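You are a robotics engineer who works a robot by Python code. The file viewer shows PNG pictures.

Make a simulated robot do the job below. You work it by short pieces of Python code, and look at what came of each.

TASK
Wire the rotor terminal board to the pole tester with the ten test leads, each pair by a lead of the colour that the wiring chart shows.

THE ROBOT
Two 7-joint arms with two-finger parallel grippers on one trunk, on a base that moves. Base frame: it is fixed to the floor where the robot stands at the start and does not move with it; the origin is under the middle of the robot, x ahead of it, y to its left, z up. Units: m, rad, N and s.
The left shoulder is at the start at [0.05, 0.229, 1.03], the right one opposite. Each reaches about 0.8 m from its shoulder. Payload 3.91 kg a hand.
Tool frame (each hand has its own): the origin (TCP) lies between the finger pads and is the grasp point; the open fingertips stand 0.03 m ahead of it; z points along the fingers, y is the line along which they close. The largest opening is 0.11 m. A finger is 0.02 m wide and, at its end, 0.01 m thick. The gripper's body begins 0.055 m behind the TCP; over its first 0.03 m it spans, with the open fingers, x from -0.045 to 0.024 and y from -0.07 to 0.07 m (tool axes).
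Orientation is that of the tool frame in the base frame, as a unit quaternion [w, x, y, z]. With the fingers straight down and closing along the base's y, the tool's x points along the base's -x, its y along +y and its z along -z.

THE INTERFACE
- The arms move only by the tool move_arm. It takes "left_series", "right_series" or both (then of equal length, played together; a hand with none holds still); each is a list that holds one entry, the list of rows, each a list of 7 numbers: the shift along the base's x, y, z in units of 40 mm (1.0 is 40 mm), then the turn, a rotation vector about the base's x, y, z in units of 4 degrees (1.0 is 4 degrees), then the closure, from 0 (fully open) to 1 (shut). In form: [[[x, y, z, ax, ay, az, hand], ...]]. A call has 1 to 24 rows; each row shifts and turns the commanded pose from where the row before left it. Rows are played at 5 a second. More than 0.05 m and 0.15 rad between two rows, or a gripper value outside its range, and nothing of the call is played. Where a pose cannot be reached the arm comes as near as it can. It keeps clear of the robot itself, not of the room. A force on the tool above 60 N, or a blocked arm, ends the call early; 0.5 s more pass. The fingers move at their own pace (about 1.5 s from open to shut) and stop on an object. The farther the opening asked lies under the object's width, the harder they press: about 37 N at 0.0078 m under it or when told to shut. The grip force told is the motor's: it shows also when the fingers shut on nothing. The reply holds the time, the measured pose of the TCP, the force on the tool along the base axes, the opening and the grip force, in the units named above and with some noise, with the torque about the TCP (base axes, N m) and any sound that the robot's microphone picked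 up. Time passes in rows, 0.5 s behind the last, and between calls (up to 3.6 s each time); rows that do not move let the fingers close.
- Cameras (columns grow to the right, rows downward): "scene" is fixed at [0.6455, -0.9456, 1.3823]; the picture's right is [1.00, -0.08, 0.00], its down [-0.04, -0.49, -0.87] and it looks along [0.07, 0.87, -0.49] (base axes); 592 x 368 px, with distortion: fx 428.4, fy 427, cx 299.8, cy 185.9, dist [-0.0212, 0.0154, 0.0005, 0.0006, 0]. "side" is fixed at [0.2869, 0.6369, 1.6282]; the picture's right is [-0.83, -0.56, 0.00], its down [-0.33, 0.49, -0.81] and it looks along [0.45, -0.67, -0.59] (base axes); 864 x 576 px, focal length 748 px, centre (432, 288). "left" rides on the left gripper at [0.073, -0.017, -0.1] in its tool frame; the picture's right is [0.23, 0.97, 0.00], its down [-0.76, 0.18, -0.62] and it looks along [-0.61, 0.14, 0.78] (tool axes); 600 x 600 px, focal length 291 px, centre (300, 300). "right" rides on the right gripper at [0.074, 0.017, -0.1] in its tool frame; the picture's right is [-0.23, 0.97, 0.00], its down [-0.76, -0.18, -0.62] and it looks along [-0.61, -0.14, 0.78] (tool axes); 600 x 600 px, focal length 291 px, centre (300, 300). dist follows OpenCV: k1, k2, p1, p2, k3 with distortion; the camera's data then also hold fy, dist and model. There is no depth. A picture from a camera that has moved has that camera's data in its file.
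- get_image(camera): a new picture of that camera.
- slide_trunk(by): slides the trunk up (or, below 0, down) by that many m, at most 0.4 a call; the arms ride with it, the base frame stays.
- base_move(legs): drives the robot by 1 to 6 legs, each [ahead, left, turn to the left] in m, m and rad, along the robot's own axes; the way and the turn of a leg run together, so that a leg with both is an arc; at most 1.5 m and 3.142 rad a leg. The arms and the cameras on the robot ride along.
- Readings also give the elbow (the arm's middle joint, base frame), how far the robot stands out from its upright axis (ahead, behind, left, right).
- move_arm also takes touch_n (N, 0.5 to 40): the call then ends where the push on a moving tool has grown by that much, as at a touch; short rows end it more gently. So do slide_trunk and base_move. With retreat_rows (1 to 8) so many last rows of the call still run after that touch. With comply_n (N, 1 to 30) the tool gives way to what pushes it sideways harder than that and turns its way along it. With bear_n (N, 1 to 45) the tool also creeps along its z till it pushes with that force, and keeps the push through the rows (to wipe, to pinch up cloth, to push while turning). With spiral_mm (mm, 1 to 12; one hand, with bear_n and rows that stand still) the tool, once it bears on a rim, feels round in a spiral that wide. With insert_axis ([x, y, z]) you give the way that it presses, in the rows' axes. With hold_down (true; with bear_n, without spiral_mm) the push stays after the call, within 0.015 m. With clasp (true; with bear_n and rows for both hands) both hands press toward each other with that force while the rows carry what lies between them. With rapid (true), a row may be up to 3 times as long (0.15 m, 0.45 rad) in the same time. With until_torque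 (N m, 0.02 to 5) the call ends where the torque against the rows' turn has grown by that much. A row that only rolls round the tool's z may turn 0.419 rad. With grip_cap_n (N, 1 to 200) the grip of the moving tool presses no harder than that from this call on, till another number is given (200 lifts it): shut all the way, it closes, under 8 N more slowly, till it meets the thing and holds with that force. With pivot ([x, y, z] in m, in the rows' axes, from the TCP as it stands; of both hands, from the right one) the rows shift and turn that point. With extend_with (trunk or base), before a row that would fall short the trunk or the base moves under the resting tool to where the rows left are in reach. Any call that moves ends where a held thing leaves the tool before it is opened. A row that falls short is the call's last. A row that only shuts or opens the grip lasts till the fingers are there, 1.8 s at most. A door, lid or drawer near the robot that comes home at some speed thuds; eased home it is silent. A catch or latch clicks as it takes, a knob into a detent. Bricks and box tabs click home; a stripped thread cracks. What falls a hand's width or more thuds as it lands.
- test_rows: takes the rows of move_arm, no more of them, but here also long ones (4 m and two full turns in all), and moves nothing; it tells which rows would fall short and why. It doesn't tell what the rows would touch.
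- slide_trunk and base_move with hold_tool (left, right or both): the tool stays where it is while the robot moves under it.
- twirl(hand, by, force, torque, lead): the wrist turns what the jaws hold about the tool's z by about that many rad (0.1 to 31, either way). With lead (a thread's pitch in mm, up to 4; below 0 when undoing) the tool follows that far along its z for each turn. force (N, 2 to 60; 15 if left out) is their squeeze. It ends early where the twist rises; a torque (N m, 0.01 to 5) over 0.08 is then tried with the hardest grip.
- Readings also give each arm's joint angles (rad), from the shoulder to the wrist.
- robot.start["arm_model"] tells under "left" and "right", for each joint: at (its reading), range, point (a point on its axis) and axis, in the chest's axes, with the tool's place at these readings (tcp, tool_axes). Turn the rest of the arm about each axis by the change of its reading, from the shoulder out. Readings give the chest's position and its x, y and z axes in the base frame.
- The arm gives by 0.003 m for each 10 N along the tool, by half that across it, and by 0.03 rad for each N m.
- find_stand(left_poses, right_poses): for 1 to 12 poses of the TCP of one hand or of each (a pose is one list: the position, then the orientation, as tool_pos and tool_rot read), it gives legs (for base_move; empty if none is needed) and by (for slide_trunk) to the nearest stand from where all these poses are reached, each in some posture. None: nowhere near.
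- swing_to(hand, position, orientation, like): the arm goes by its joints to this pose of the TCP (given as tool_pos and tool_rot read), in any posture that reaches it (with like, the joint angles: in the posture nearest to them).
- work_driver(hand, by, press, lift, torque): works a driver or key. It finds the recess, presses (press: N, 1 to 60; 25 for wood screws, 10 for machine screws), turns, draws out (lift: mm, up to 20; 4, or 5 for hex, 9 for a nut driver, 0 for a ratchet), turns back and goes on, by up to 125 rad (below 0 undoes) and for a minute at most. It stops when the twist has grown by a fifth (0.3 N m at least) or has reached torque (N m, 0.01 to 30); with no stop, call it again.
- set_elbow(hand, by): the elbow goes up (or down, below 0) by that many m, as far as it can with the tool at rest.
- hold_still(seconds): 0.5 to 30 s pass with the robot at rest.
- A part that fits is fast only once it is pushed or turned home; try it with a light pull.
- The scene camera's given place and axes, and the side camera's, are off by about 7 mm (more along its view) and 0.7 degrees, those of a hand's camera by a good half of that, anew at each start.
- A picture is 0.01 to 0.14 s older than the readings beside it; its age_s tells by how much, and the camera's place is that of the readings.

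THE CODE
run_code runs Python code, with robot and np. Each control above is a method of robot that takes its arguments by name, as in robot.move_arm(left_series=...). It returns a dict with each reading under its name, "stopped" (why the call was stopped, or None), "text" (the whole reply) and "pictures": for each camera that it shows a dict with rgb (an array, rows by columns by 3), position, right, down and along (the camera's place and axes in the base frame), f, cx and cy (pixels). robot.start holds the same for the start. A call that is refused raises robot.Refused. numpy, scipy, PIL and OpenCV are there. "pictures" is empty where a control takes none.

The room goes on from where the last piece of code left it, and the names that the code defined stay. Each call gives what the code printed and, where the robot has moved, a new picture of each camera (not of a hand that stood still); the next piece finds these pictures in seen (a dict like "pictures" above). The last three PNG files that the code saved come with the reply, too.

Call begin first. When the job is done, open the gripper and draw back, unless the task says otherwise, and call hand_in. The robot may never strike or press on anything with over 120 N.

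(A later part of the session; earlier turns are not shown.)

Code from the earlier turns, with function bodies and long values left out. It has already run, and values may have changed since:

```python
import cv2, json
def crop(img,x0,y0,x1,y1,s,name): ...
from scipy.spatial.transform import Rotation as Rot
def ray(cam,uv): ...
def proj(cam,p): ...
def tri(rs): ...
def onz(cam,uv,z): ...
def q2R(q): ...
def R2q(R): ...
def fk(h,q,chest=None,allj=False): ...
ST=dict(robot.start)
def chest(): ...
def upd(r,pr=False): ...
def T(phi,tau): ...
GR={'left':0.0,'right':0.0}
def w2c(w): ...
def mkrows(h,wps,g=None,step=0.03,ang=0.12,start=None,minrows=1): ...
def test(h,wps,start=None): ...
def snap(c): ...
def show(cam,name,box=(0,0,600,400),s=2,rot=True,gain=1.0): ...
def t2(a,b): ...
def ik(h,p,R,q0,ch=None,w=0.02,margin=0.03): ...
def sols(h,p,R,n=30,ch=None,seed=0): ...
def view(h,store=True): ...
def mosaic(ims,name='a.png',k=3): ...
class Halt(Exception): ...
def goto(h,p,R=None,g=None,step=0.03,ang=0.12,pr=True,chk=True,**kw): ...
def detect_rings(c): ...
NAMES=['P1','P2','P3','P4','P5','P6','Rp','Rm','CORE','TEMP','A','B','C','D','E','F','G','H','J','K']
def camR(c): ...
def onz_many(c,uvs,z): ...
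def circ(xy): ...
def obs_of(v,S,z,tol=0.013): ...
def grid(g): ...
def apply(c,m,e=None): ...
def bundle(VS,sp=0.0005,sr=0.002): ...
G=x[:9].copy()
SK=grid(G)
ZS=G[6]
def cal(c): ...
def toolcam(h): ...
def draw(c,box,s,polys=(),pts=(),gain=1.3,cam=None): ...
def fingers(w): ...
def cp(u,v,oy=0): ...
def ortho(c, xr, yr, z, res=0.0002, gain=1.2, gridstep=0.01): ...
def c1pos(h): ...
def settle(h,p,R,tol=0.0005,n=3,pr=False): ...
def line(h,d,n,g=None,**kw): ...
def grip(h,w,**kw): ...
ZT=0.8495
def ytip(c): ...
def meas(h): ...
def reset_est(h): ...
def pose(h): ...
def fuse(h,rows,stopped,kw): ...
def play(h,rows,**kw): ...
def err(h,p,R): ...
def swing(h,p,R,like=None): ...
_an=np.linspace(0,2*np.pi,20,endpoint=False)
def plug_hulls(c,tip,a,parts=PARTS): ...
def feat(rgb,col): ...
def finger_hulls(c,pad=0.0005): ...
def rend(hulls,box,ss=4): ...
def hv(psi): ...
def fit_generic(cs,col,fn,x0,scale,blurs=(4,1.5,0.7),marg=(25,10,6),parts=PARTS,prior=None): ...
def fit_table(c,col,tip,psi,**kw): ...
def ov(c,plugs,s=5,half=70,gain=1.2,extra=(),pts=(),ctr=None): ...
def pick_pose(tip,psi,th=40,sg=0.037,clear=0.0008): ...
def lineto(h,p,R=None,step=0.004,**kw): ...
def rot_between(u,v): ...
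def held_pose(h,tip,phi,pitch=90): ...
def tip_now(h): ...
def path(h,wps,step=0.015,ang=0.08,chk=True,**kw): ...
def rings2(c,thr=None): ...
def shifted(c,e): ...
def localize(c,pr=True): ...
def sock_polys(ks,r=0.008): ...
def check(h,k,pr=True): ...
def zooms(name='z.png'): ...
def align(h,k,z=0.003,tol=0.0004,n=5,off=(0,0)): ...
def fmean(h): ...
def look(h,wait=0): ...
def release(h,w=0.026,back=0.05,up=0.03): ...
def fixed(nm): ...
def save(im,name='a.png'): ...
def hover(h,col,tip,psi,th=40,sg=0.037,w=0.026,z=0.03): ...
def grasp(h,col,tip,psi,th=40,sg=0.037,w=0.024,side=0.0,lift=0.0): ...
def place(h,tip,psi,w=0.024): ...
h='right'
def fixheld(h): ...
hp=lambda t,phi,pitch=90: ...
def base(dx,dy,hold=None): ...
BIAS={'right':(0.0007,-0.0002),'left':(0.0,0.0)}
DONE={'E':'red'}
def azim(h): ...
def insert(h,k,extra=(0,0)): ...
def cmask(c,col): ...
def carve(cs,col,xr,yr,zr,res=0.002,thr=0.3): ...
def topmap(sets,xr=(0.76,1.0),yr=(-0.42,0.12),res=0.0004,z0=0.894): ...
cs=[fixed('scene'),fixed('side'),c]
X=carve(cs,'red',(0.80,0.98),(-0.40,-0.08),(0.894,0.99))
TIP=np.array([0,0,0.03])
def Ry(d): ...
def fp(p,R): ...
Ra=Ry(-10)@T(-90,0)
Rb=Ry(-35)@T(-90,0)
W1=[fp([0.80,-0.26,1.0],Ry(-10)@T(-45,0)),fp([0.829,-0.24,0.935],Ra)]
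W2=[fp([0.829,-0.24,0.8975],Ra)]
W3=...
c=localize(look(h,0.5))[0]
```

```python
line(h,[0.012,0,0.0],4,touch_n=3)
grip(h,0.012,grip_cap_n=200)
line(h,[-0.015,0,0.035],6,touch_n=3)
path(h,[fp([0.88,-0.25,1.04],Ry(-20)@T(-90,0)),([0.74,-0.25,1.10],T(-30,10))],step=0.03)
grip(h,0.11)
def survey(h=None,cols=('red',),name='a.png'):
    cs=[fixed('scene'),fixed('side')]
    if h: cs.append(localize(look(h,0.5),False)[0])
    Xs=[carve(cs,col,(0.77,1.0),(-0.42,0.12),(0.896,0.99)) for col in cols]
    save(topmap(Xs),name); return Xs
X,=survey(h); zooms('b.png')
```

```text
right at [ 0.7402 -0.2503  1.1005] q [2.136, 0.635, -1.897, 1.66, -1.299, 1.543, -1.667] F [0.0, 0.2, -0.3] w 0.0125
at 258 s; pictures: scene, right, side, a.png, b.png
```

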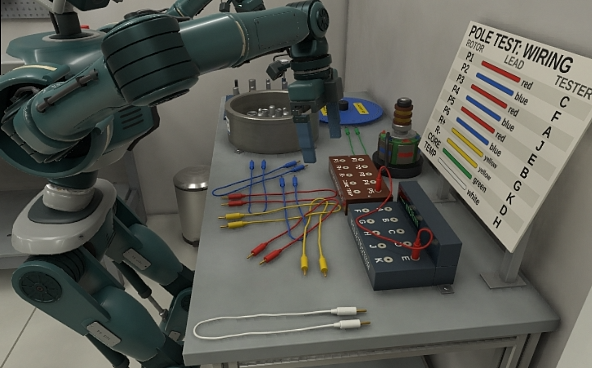

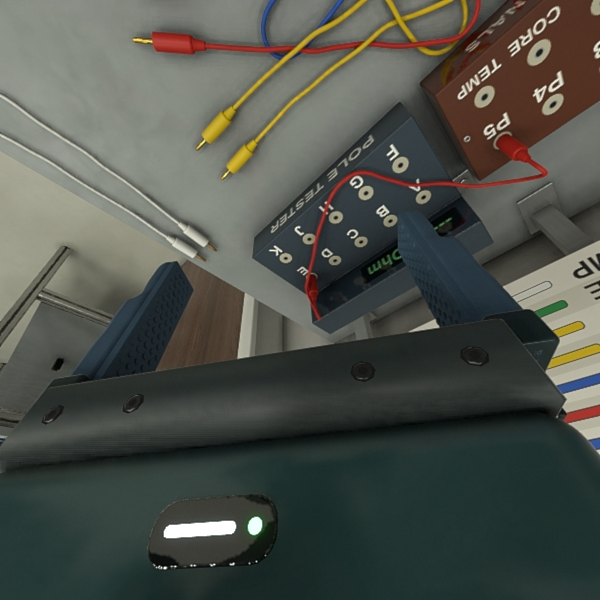

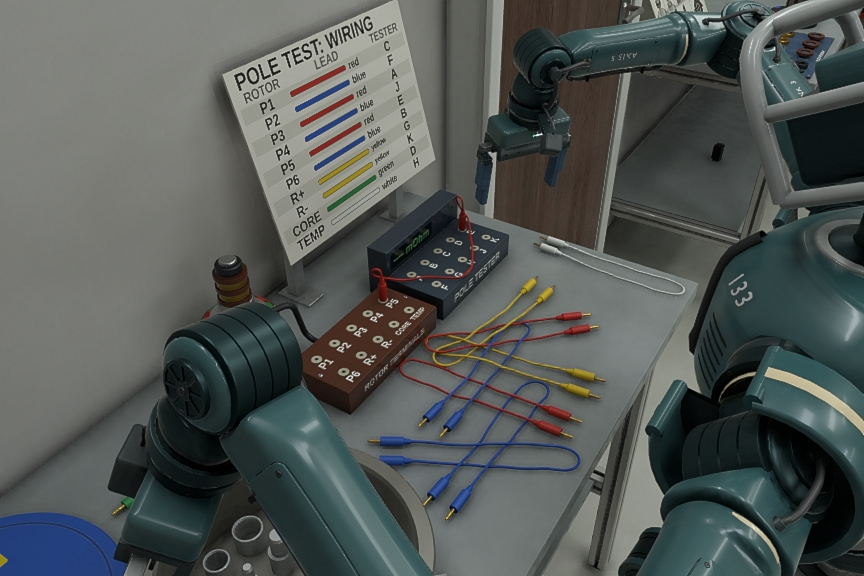

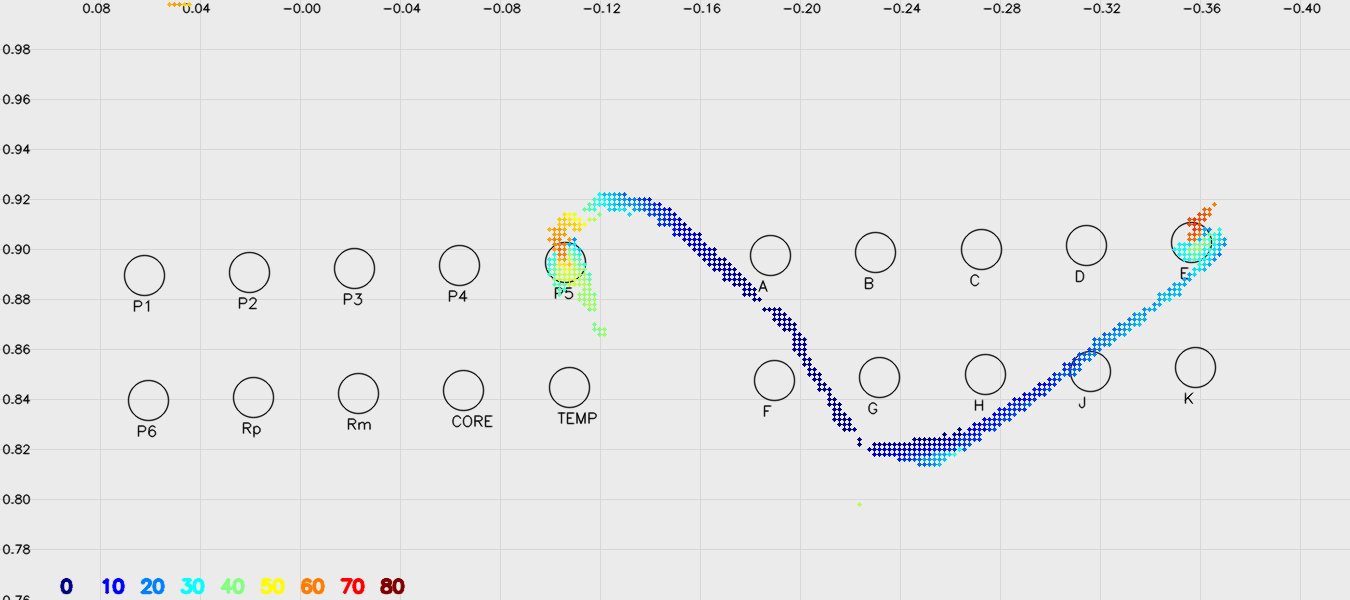

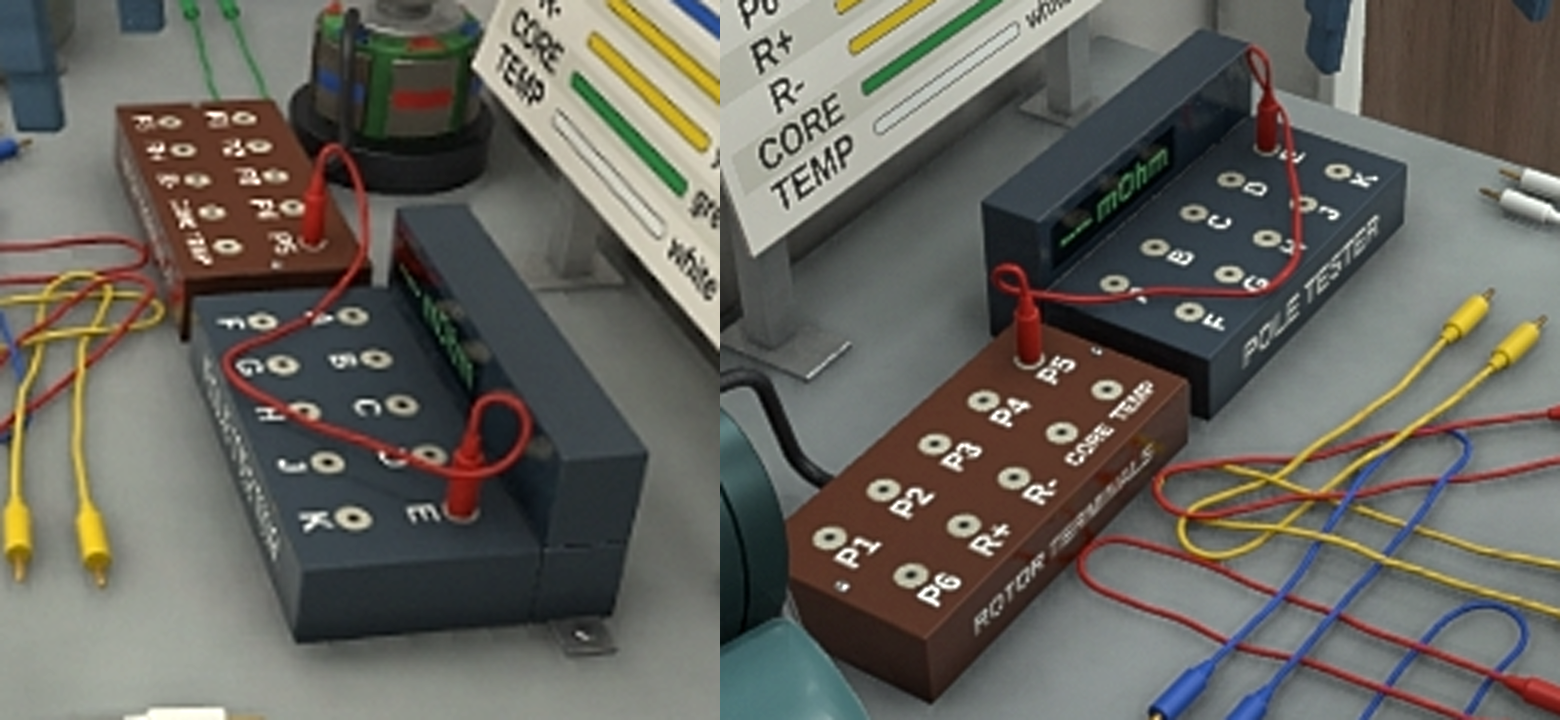

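```python
def boxpts(xr,yr,zr,n=5): return np.stack(np.meshgrid(np.linspace(*xr,n),np.linspace(*yr,2*n-1),np.linspace(*zr,3),indexing='ij'),-1).reshape(-1,3)
def handpts(h):
    sg=1 if h=='right' else -1
    cyl=np.array([[0.046*np.cos(a),0.046*np.sin(a),z] for a in _an for z in(-0.125,-0.16,-0.19,-0.23)])
    return np.vstack([boxpts((-0.045,0.024),(-0.07,0.07),(-0.085,-0.055)),boxpts((-0.055,0.03),(-0.06,0.06),(-0.125,-0.085)),cyl,boxpts((0.066,0.104),(sg*0.02-0.018,sg*0.02+0.018),(-0.132,-0.094),3)])
def sdbox(X,c,half,yaw=0.031):
    d=(X-c)@Rot.from_euler('z',yaw).as_matrix(); q=np.abs(d)-half
    return np.linalg.norm(np.maximum(q,0),axis=1)+np.minimum(q.max(1),0)
def sdcyl(X,c,r,top):
    a=np.linalg.norm(X[:,:2]-c[:2],axis=1)-r; b=X[:,2]-top
    return np.where((a>0)&(b>0),np.hypot(a,b),np.maximum(a,b))
def obst(X):
    o={'table':sdbox(X,np.array([0.80,0.2,ZT-0.05]),np.array([0.325,0.7,0.05])),
       'board':sdbox(X,np.array([G[0]-0.002,G[1],ZS-0.05]),np.array([0.054,0.113,0.05])),
       'tester':sdbox(X,np.array([G[3]+0.016,G[4],ZS-0.05]),np.array([0.075,0.116,0.05])),
       'ridge':sdbox(X,np.array([0.946,G[4]+0.002,0.895]),np.array([0.021,0.116,0.05])),
       'pot':sdcyl(X,np.array([0.665,0.355]),0.152,0.96),'rotor':np.minimum(sdcyl(X,np.array([1.0,0.097]),0.07,0.96),sdcyl(X,np.array([1.0,0.097]),0.028,1.045)),
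       'lid':sdcyl(X,np.array([0.95,0.55]),0.15,0.885),'rack':sdbox(X,np.array([0.62,0.68,0.85]),np.array([0.17,0.13,0.2])),
       'chart':np.where((X[:,1]<0.0)&(X[:,2]>0.94),(1.003+(X[:,2]-0.96)*0.26-0.031*(X[:,1]+0.03))-X[:,0],1)}
    for k in DONE: o['plug'+k]=sdcyl(X,SK[k],0.0065,ZS+0.043)
    return o
def clearance(h,wps,start=None):
    p,R=start or pose(h); HP=handpts(h); best=(9,None,None)
    for j,(p1,R1) in enumerate(wps):
        p1=np.array(p1,float); rv=Rot.from_matrix(R1@R.T).as_rotvec(); n=int(max(1,np.linalg.norm(p1-p)/0.015,np.linalg.norm(rv)/0.1))
        for s in np.arange(1,n+1)/n:
            X=HP@(Rot.from_rotvec(rv*s).as_matrix()@R).T+p+s*(p1-p)
            for nm,d in obst(X).items():
                if d.min()<best[0]: best=(round(float(d.min()),4),nm,j)
        p,R=p1,R1
    return best
_test=test
def test(h,wps,start=None):
    cl=clearance(h,wps,start); t=_test(h,wps,start)
    if cl[0]<0.004: return 'CLEARANCE %s; '%(cl,)+t.replace('every row is in reach','reach ok')
    return t
base(0.0,0.11)
p,R=pick_pose((0.711,0.057),90)
print(clearance(h,[(p+[0,0,0.1],R),(p,R)]))
path(h,[([0.72,-0.06,1.02],T(-60,-20)),(p+[0,0,0.07],R)],step=0.03,ang=0.12)
tip,psi,im0=hover(h,'blue',(0.711,0.057),90); save(im0)
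```

```text
base [0.2471, 0.041, 0.001] chest [0.2478, 0.044, 1.1472] R [ 0.7397 -0.1389  1.102 ] L [0.6291 0.5921 1.1703] None
(0.0286, 'table', 1)
right at [0.7114 0.0012 0.9457] q [1.567, 0.735, -1.815, 1.742, -0.904, 0.667, -0.972] F [0.0, -0.2, 0.4] w 0.1098
plug [0.7107 0.0578 0.8558] 88.1 q 0.04
at 265 s; pictures: scene, right, left, side, a.png
```

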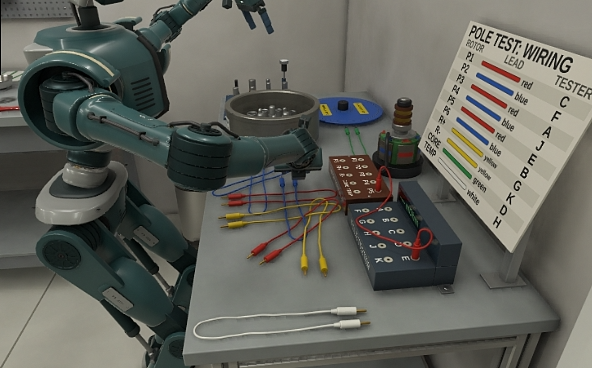

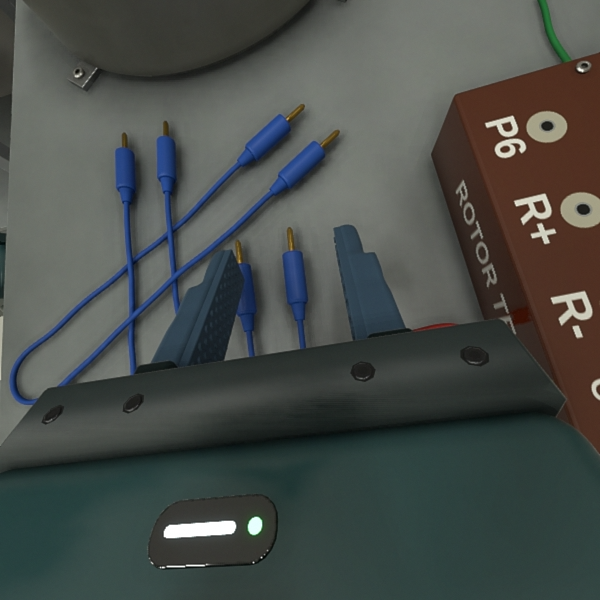

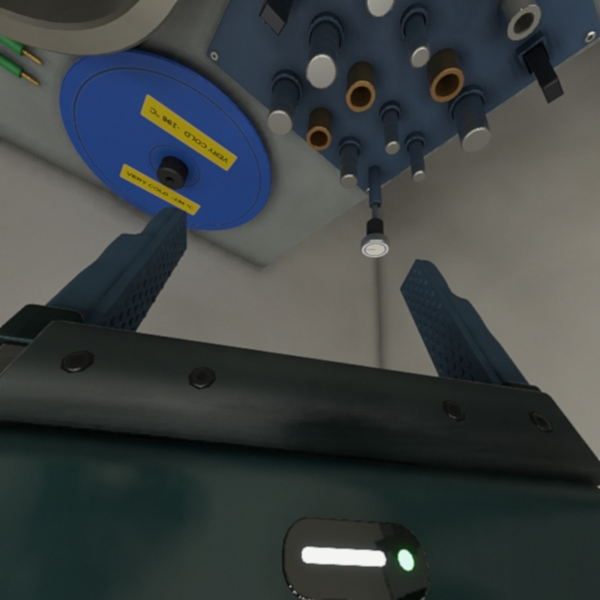

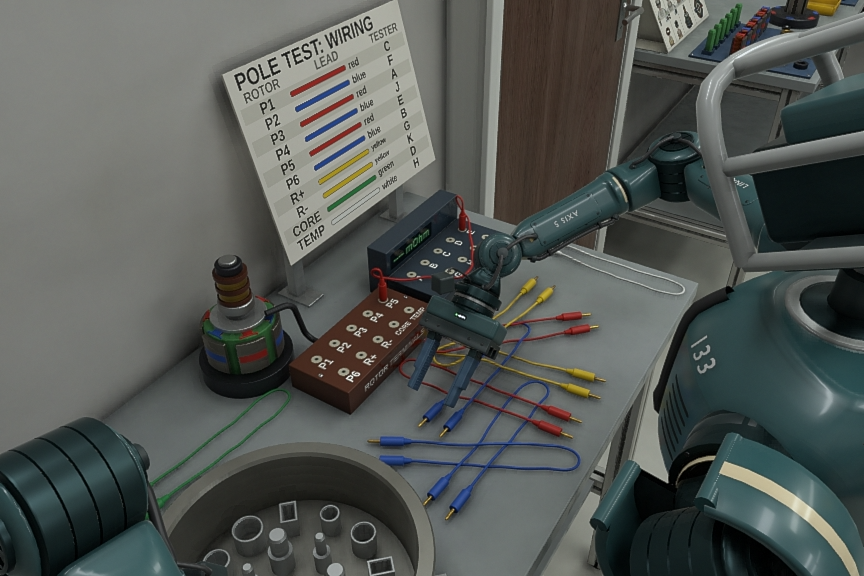

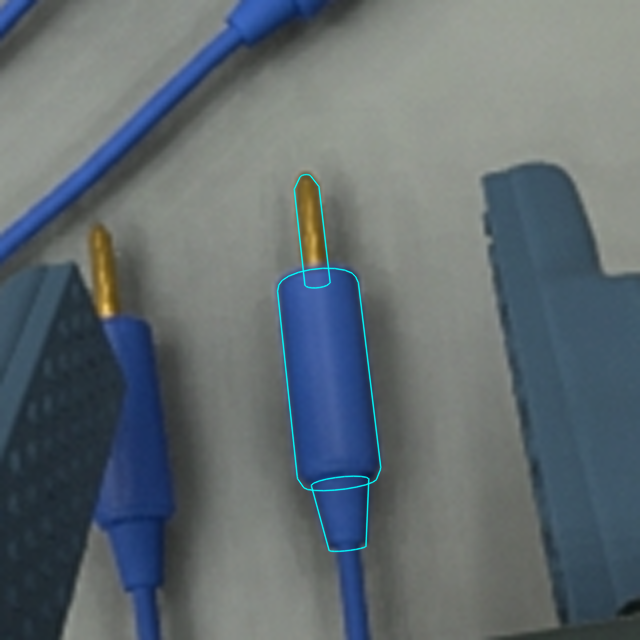

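```python
def tz(name='t.png'):
    s1=snap('scene'); s2=snap('side')
    a=cv2.resize(s1['rgb'][130:340,190:470],None,fx=3.6,fy=3.6,interpolation=cv2.INTER_CUBIC); b=cv2.resize(s2['rgb'][200:540,280:680],None,fx=756/340,fy=756/340,interpolation=cv2.INTER_CUBIC)
    save(np.clip(np.hstack([a,b[:756]])*1.25,0,255).astype(np.uint8),name)
im=grasp(h,'blue',tip,psi,lift=0.025); fixheld(h); save(im)
path(h,[hp([0.73,0.12,0.89],-95,0),hp([0.765,0.20,0.91],-100,0)],step=0.006); tz('b.png')
```

```text
held {'tip': array([0.0169, 0.0003, 0.0543]), 'a': array([ 0.6434, -0.0052,  0.7655]), 'col': 'blue'} w 0.0116 q 0.021 c1 height 1.3 F [0.2, 0.2, 0.1]
right at [0.7553 0.1489 0.932 ] q [1.642, 0.246, -1.963, 1.45, -0.977, 0.394, -0.592] F [-0.9, 0.0, 0.8] w 0.0116
at 277 s; pictures: scene, right, side, a.png, b.png
```

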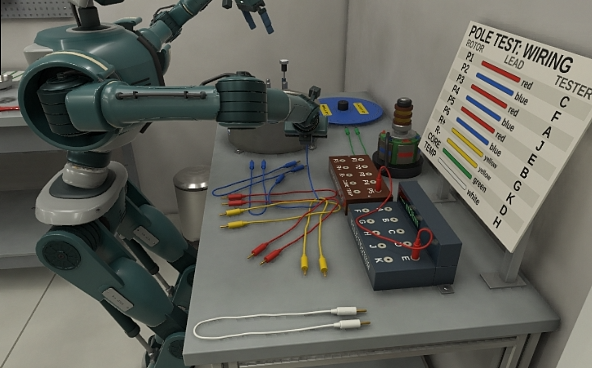

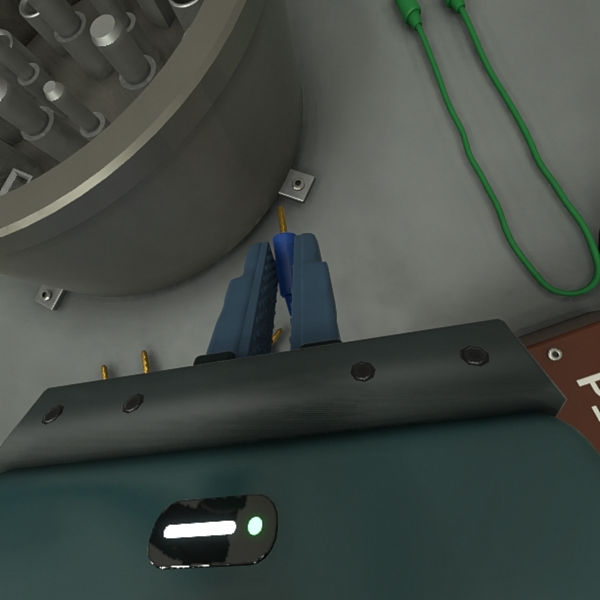

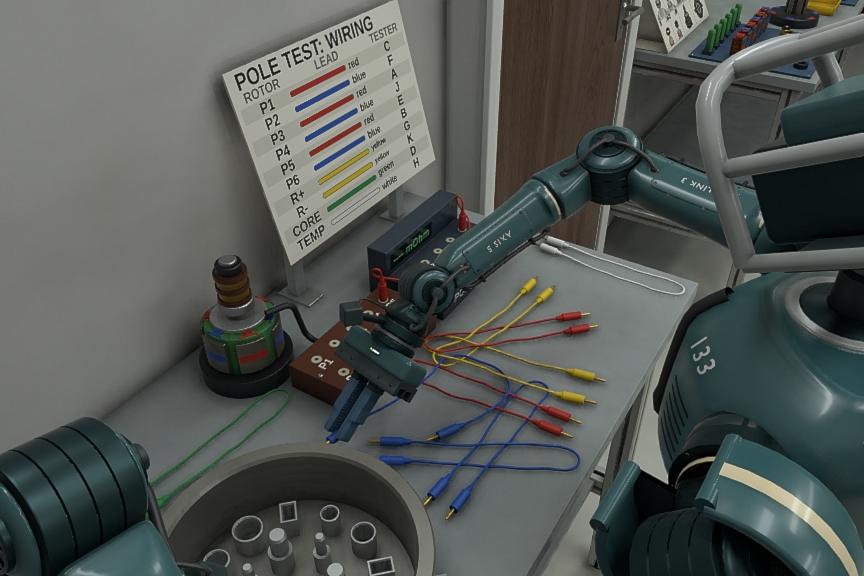

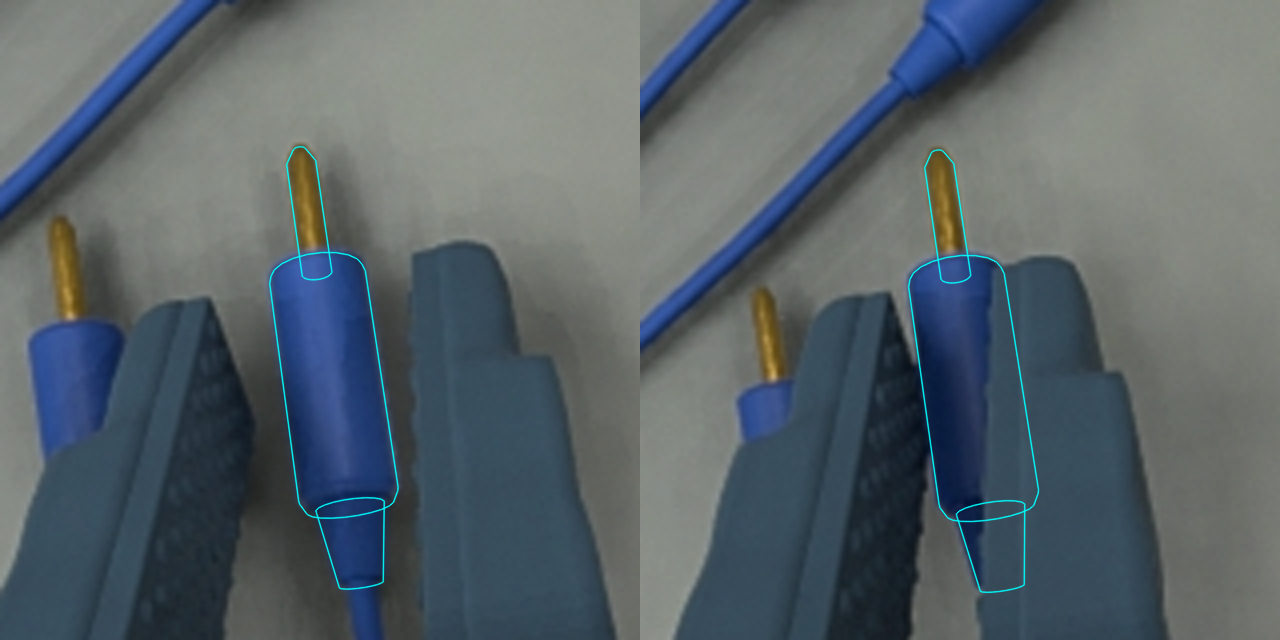

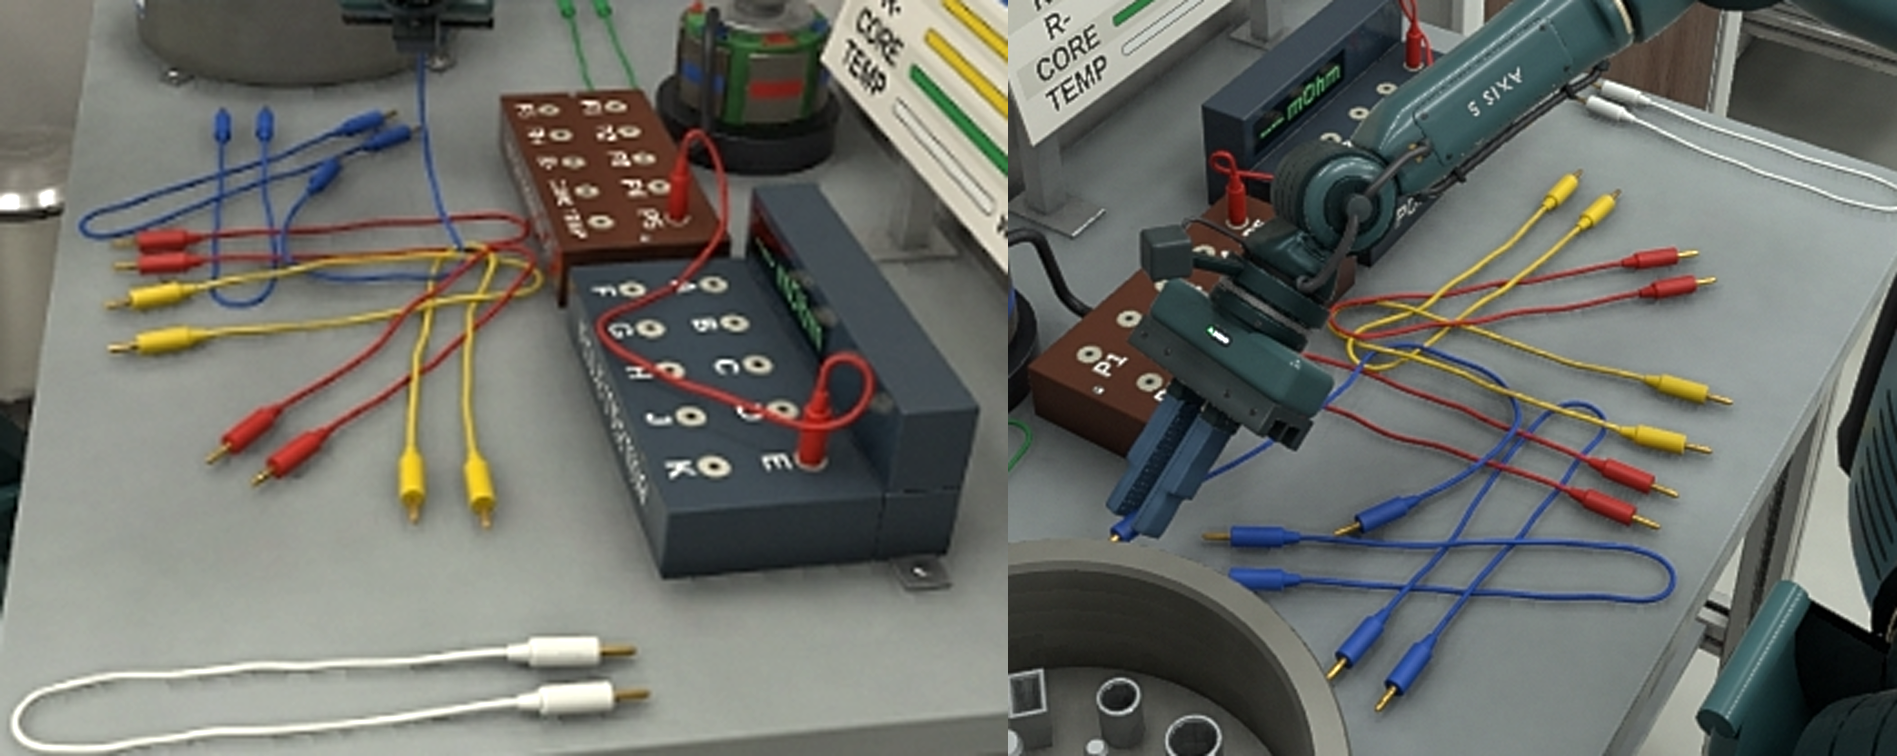

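```python
path(h,[hp([0.80,0.245,0.95],-105,0),hp([0.82,0.30,0.99],-105,0)],step=0.006); tz('b.png')
```

```text
right at [0.8061 0.2494 1.0116] q [1.7, -0.105, -1.861, 0.976, -0.902, 0.578, -0.506] F [-0.1, -0.5, -0.5] w 0.0116
at 282 s; pictures: scene, right, side, b.png
```

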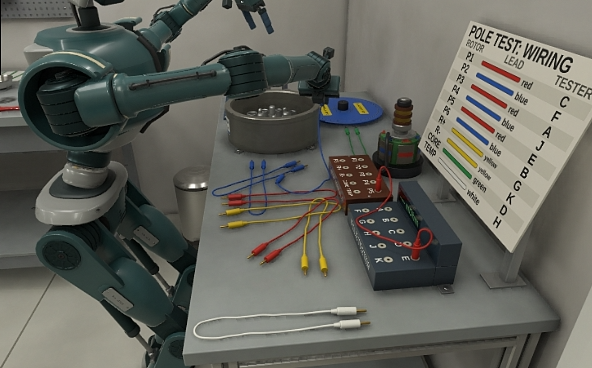

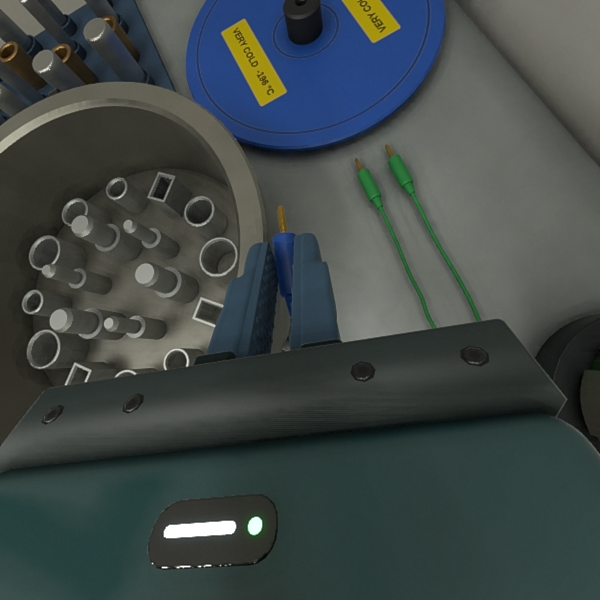

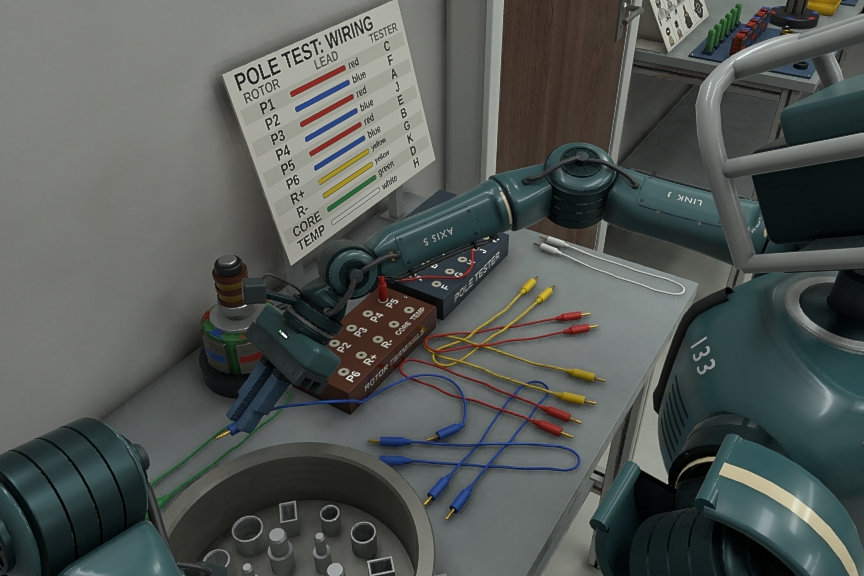

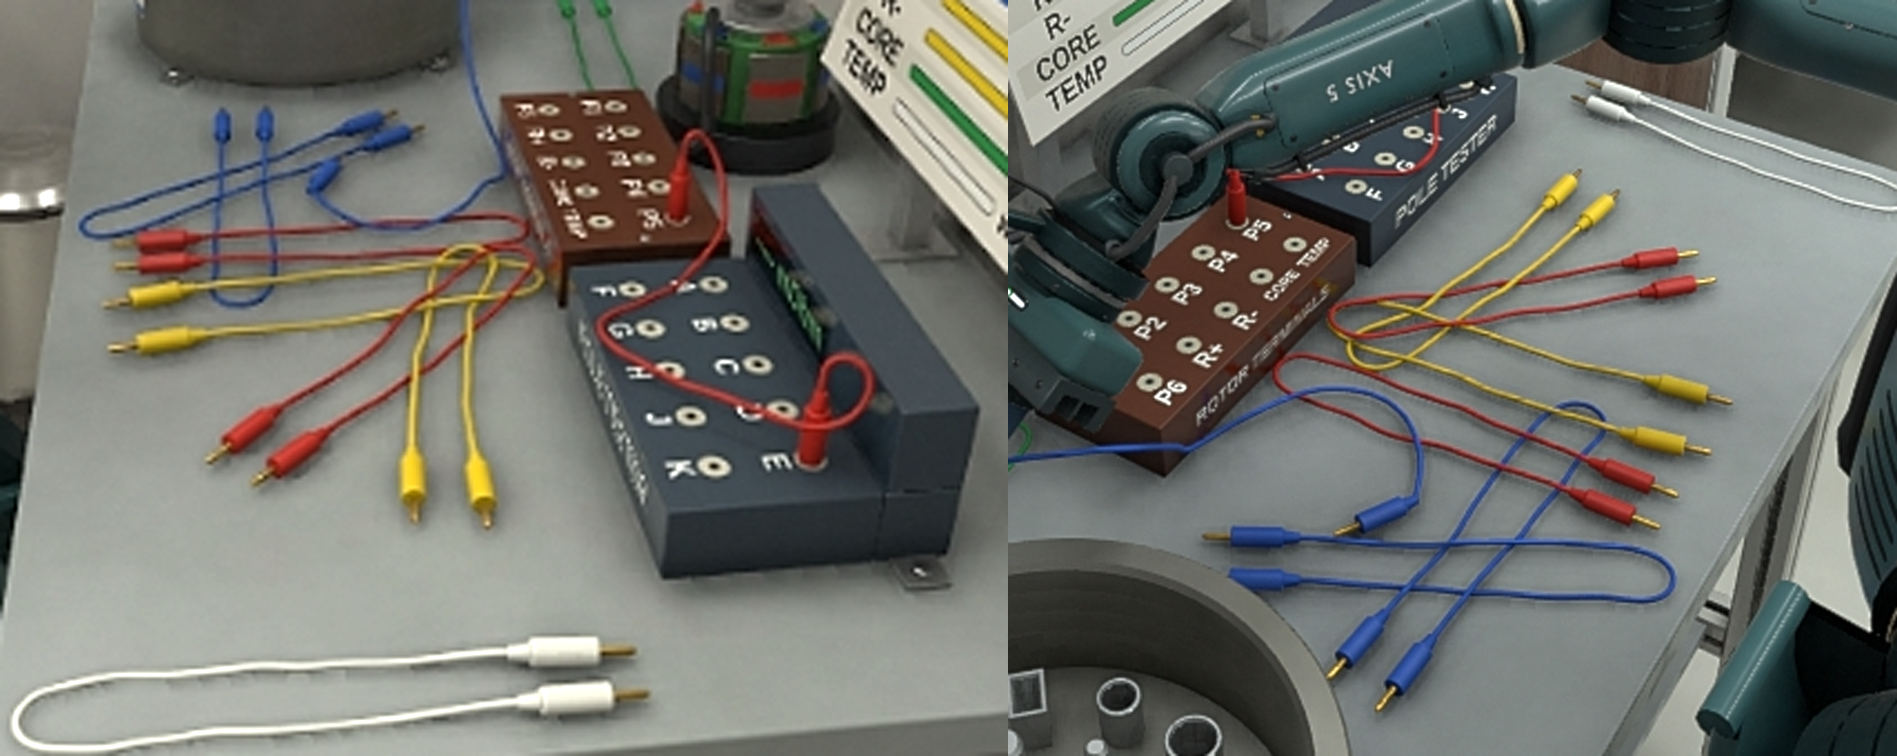

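```python
k='P2'
path(h,[hp([0.80,0.17,1.02],-80,35),hp([0.82,0.08,1.02],-50,70),hp([0.87,0.02,0.98],-35),hp(SK[k]+[0,-0.012,0.03],-30),hp(SK[k]+[0,0,0.012],-25)],step=0.012)
c,t,a,im=check(h,k); tz('b.png'); save(im,'c.png')
```

```text
right at [0.8713 0.0297 0.9584] q [1.833, -0.093, -2.197, 1.115, -1.768, 1.166, -1.384] F [0.5, -0.2, 0.8] w 0.0116
loc ['P1', 'P3', 'P4', 'P6', 'Rm', 'CORE', 'TEMP', 'F', 'G'] d mm [ 0.4  0.4 -0. ] deg [-0.05  0.01 -0.11] rms px 0.07
tip-socket mm [ 0.5  0.7 12. ] axis [-0.002 -0.001 -1.   ] F [0.5, -0.2, 0.8] w 0.0116
at 290 s; pictures: scene, right, side, b.png, c.png
```

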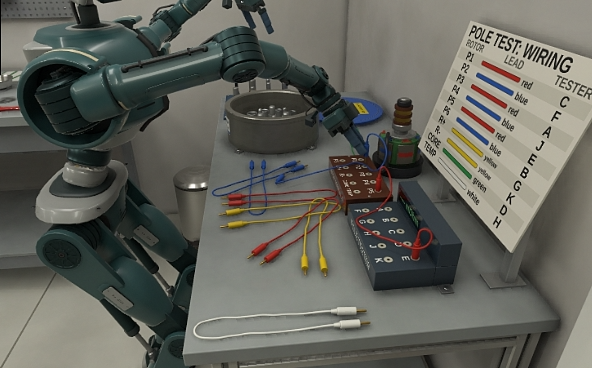

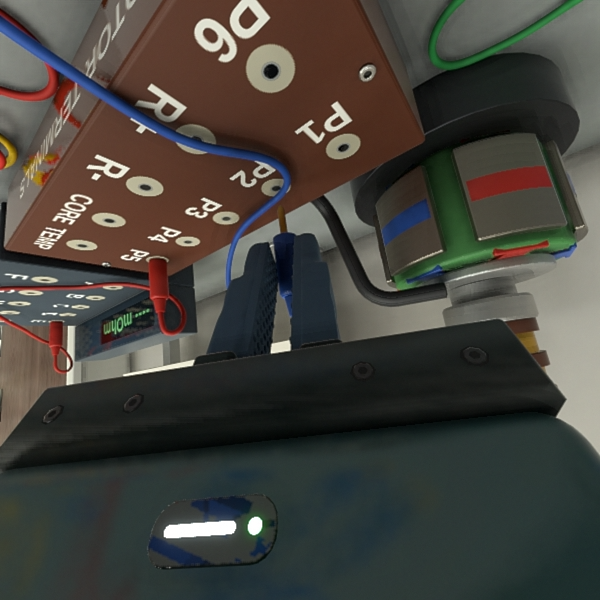

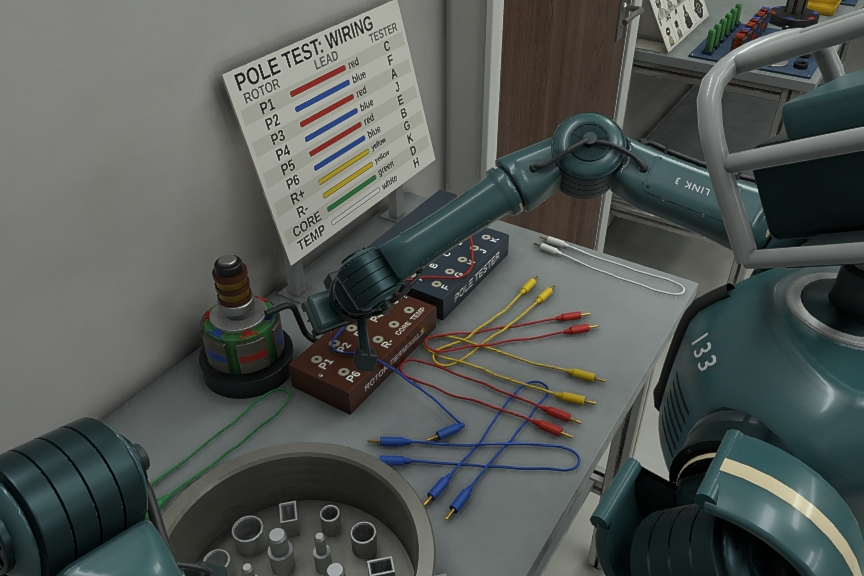

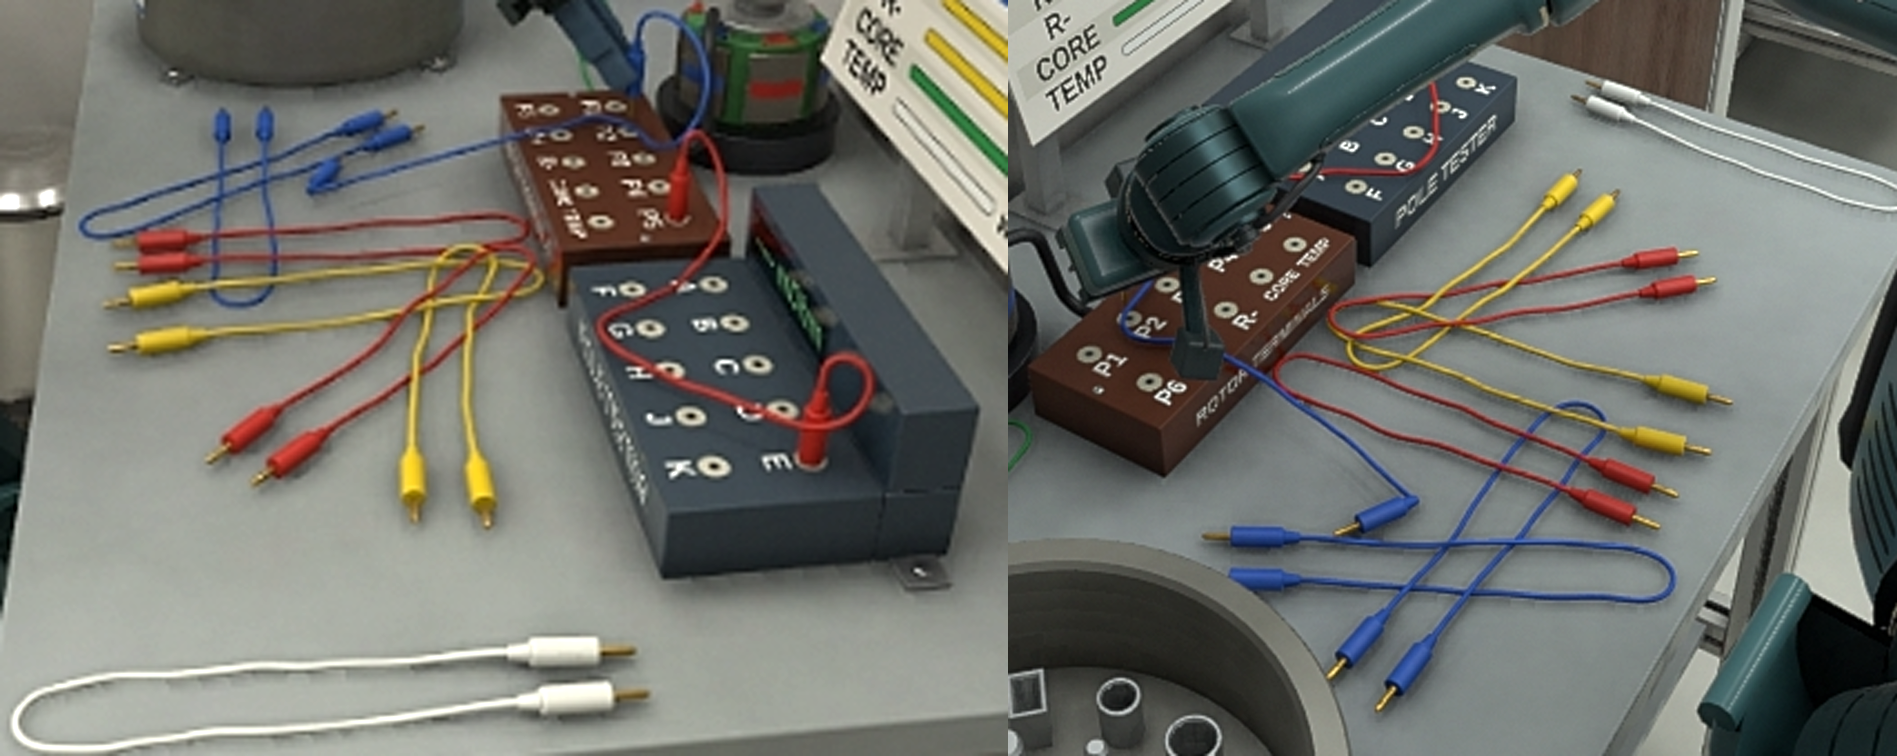

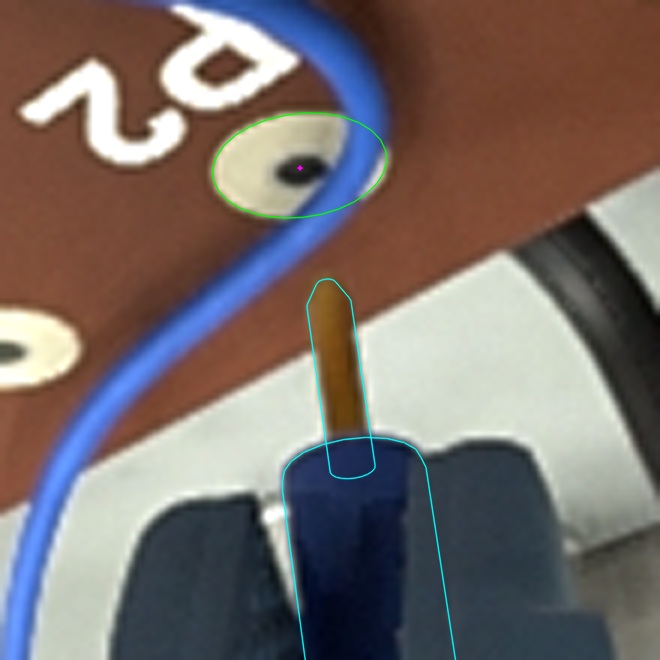

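```python
path(h,[hp(SK[k]+[-0.01,0,0.10],-25),hp(SK[k]+[-0.01,-0.06,0.10],-25),hp(SK[k]+[0,-0.06,0.025],-25),hp(SK[k]+[0,-0.04,0.012],-25),hp(SK[k]+[0,0,0.012],-25)],step=0.01)
c,t,a,im=check(h,k); zooms('b.png'); save(im,'c.png')
```

```text
right at [0.8713 0.0296 0.958 ] q [1.813, -0.087, -2.166, 1.11, -1.798, 1.187, -1.388] F [0.0, 0.4, 0.1] w 0.0116
loc ['P1', 'P3', 'P4', 'P6', 'Rm', 'CORE', 'TEMP', 'F'] d mm [ 0.5  1.8 -0.7] deg [-0.1   0.01 -0.1 ] rms px 0.09
tip-socket mm [ 0.5  2.  11. ] axis [-0.002 -0.001 -1.   ] F [0.0, 0.4, 0.1] w 0.0116
at 297 s; pictures: scene, side, b.png, c.png
```

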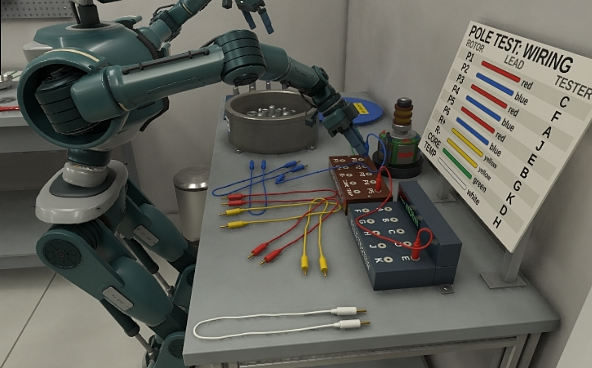

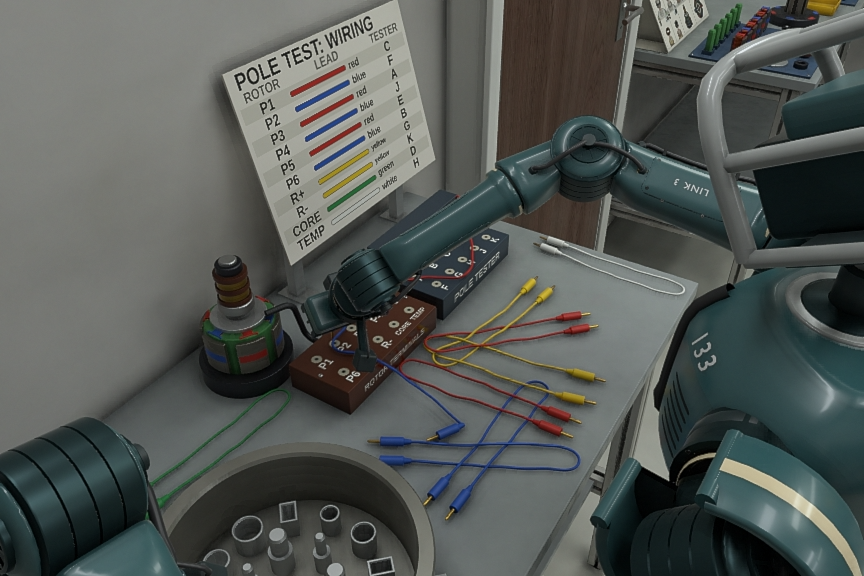

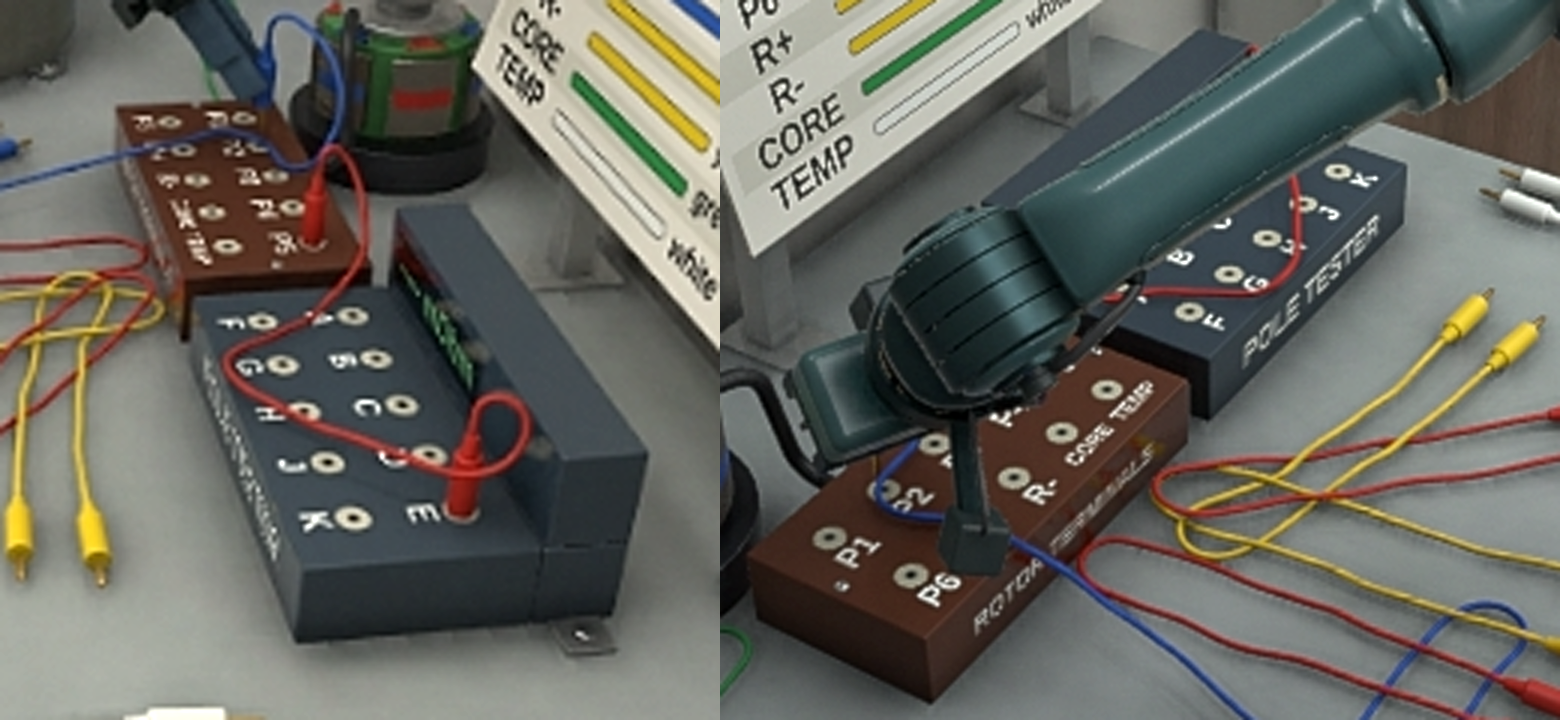

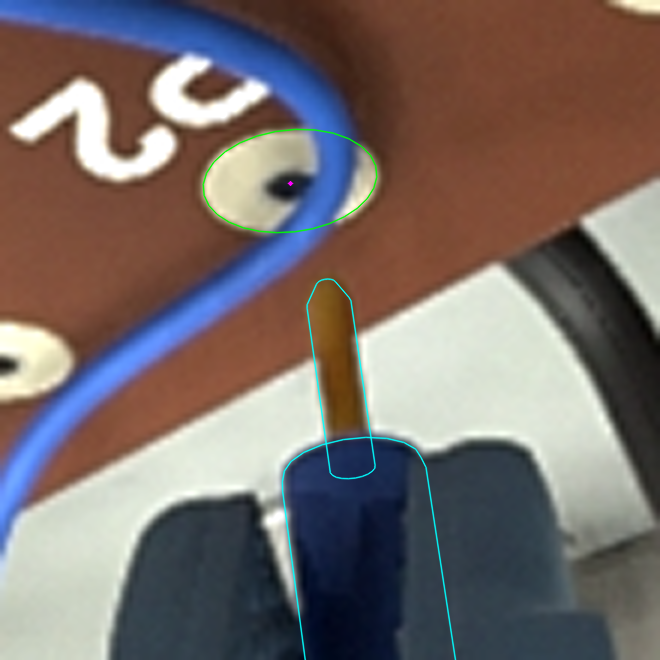

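```python
cl=look('left'); print('rod top',tri([ray(cl,(374,245)),ray(fixed('scene'),(284,62))]))
base(0.0,0.10,'right')
path(h,[hp(SK[k]+[0,0,0.012],-55)],step=0.01,ang=0.06)
c,t,a,im=check(h,k); zooms('b.png'); save(im,'c.png')
```

```text
rod top (array([0.7226, 0.7772, 0.992 ]), np.float64(0.0004646824438144694))
base [0.249, 0.137, -0.001] chest [0.2466, 0.1401, 1.1482] R [0.871  0.0301 0.9577] L [0.6277 0.6905 1.1694] None
right at [0.8786 0.0375 0.9579] q [1.747, -0.035, -2.15, 0.941, -1.74, 1.449, -1.182] F [0.3, 0.2, -0.4] w 0.0116
loc ['P1', 'P6', 'Rm', 'CORE', 'TEMP'] d mm [0.1 0.8 0.2] deg [-0.08 -0.01 -0.05] rms px 0.05
tip-socket mm [ 0.4  0.3 11.7] axis [ 0.001  0.001 -1.   ] F [0.3, 0.2, -0.4] w 0.0116
at 302 s; pictures: scene, right, left, side, b.png, c.png
```

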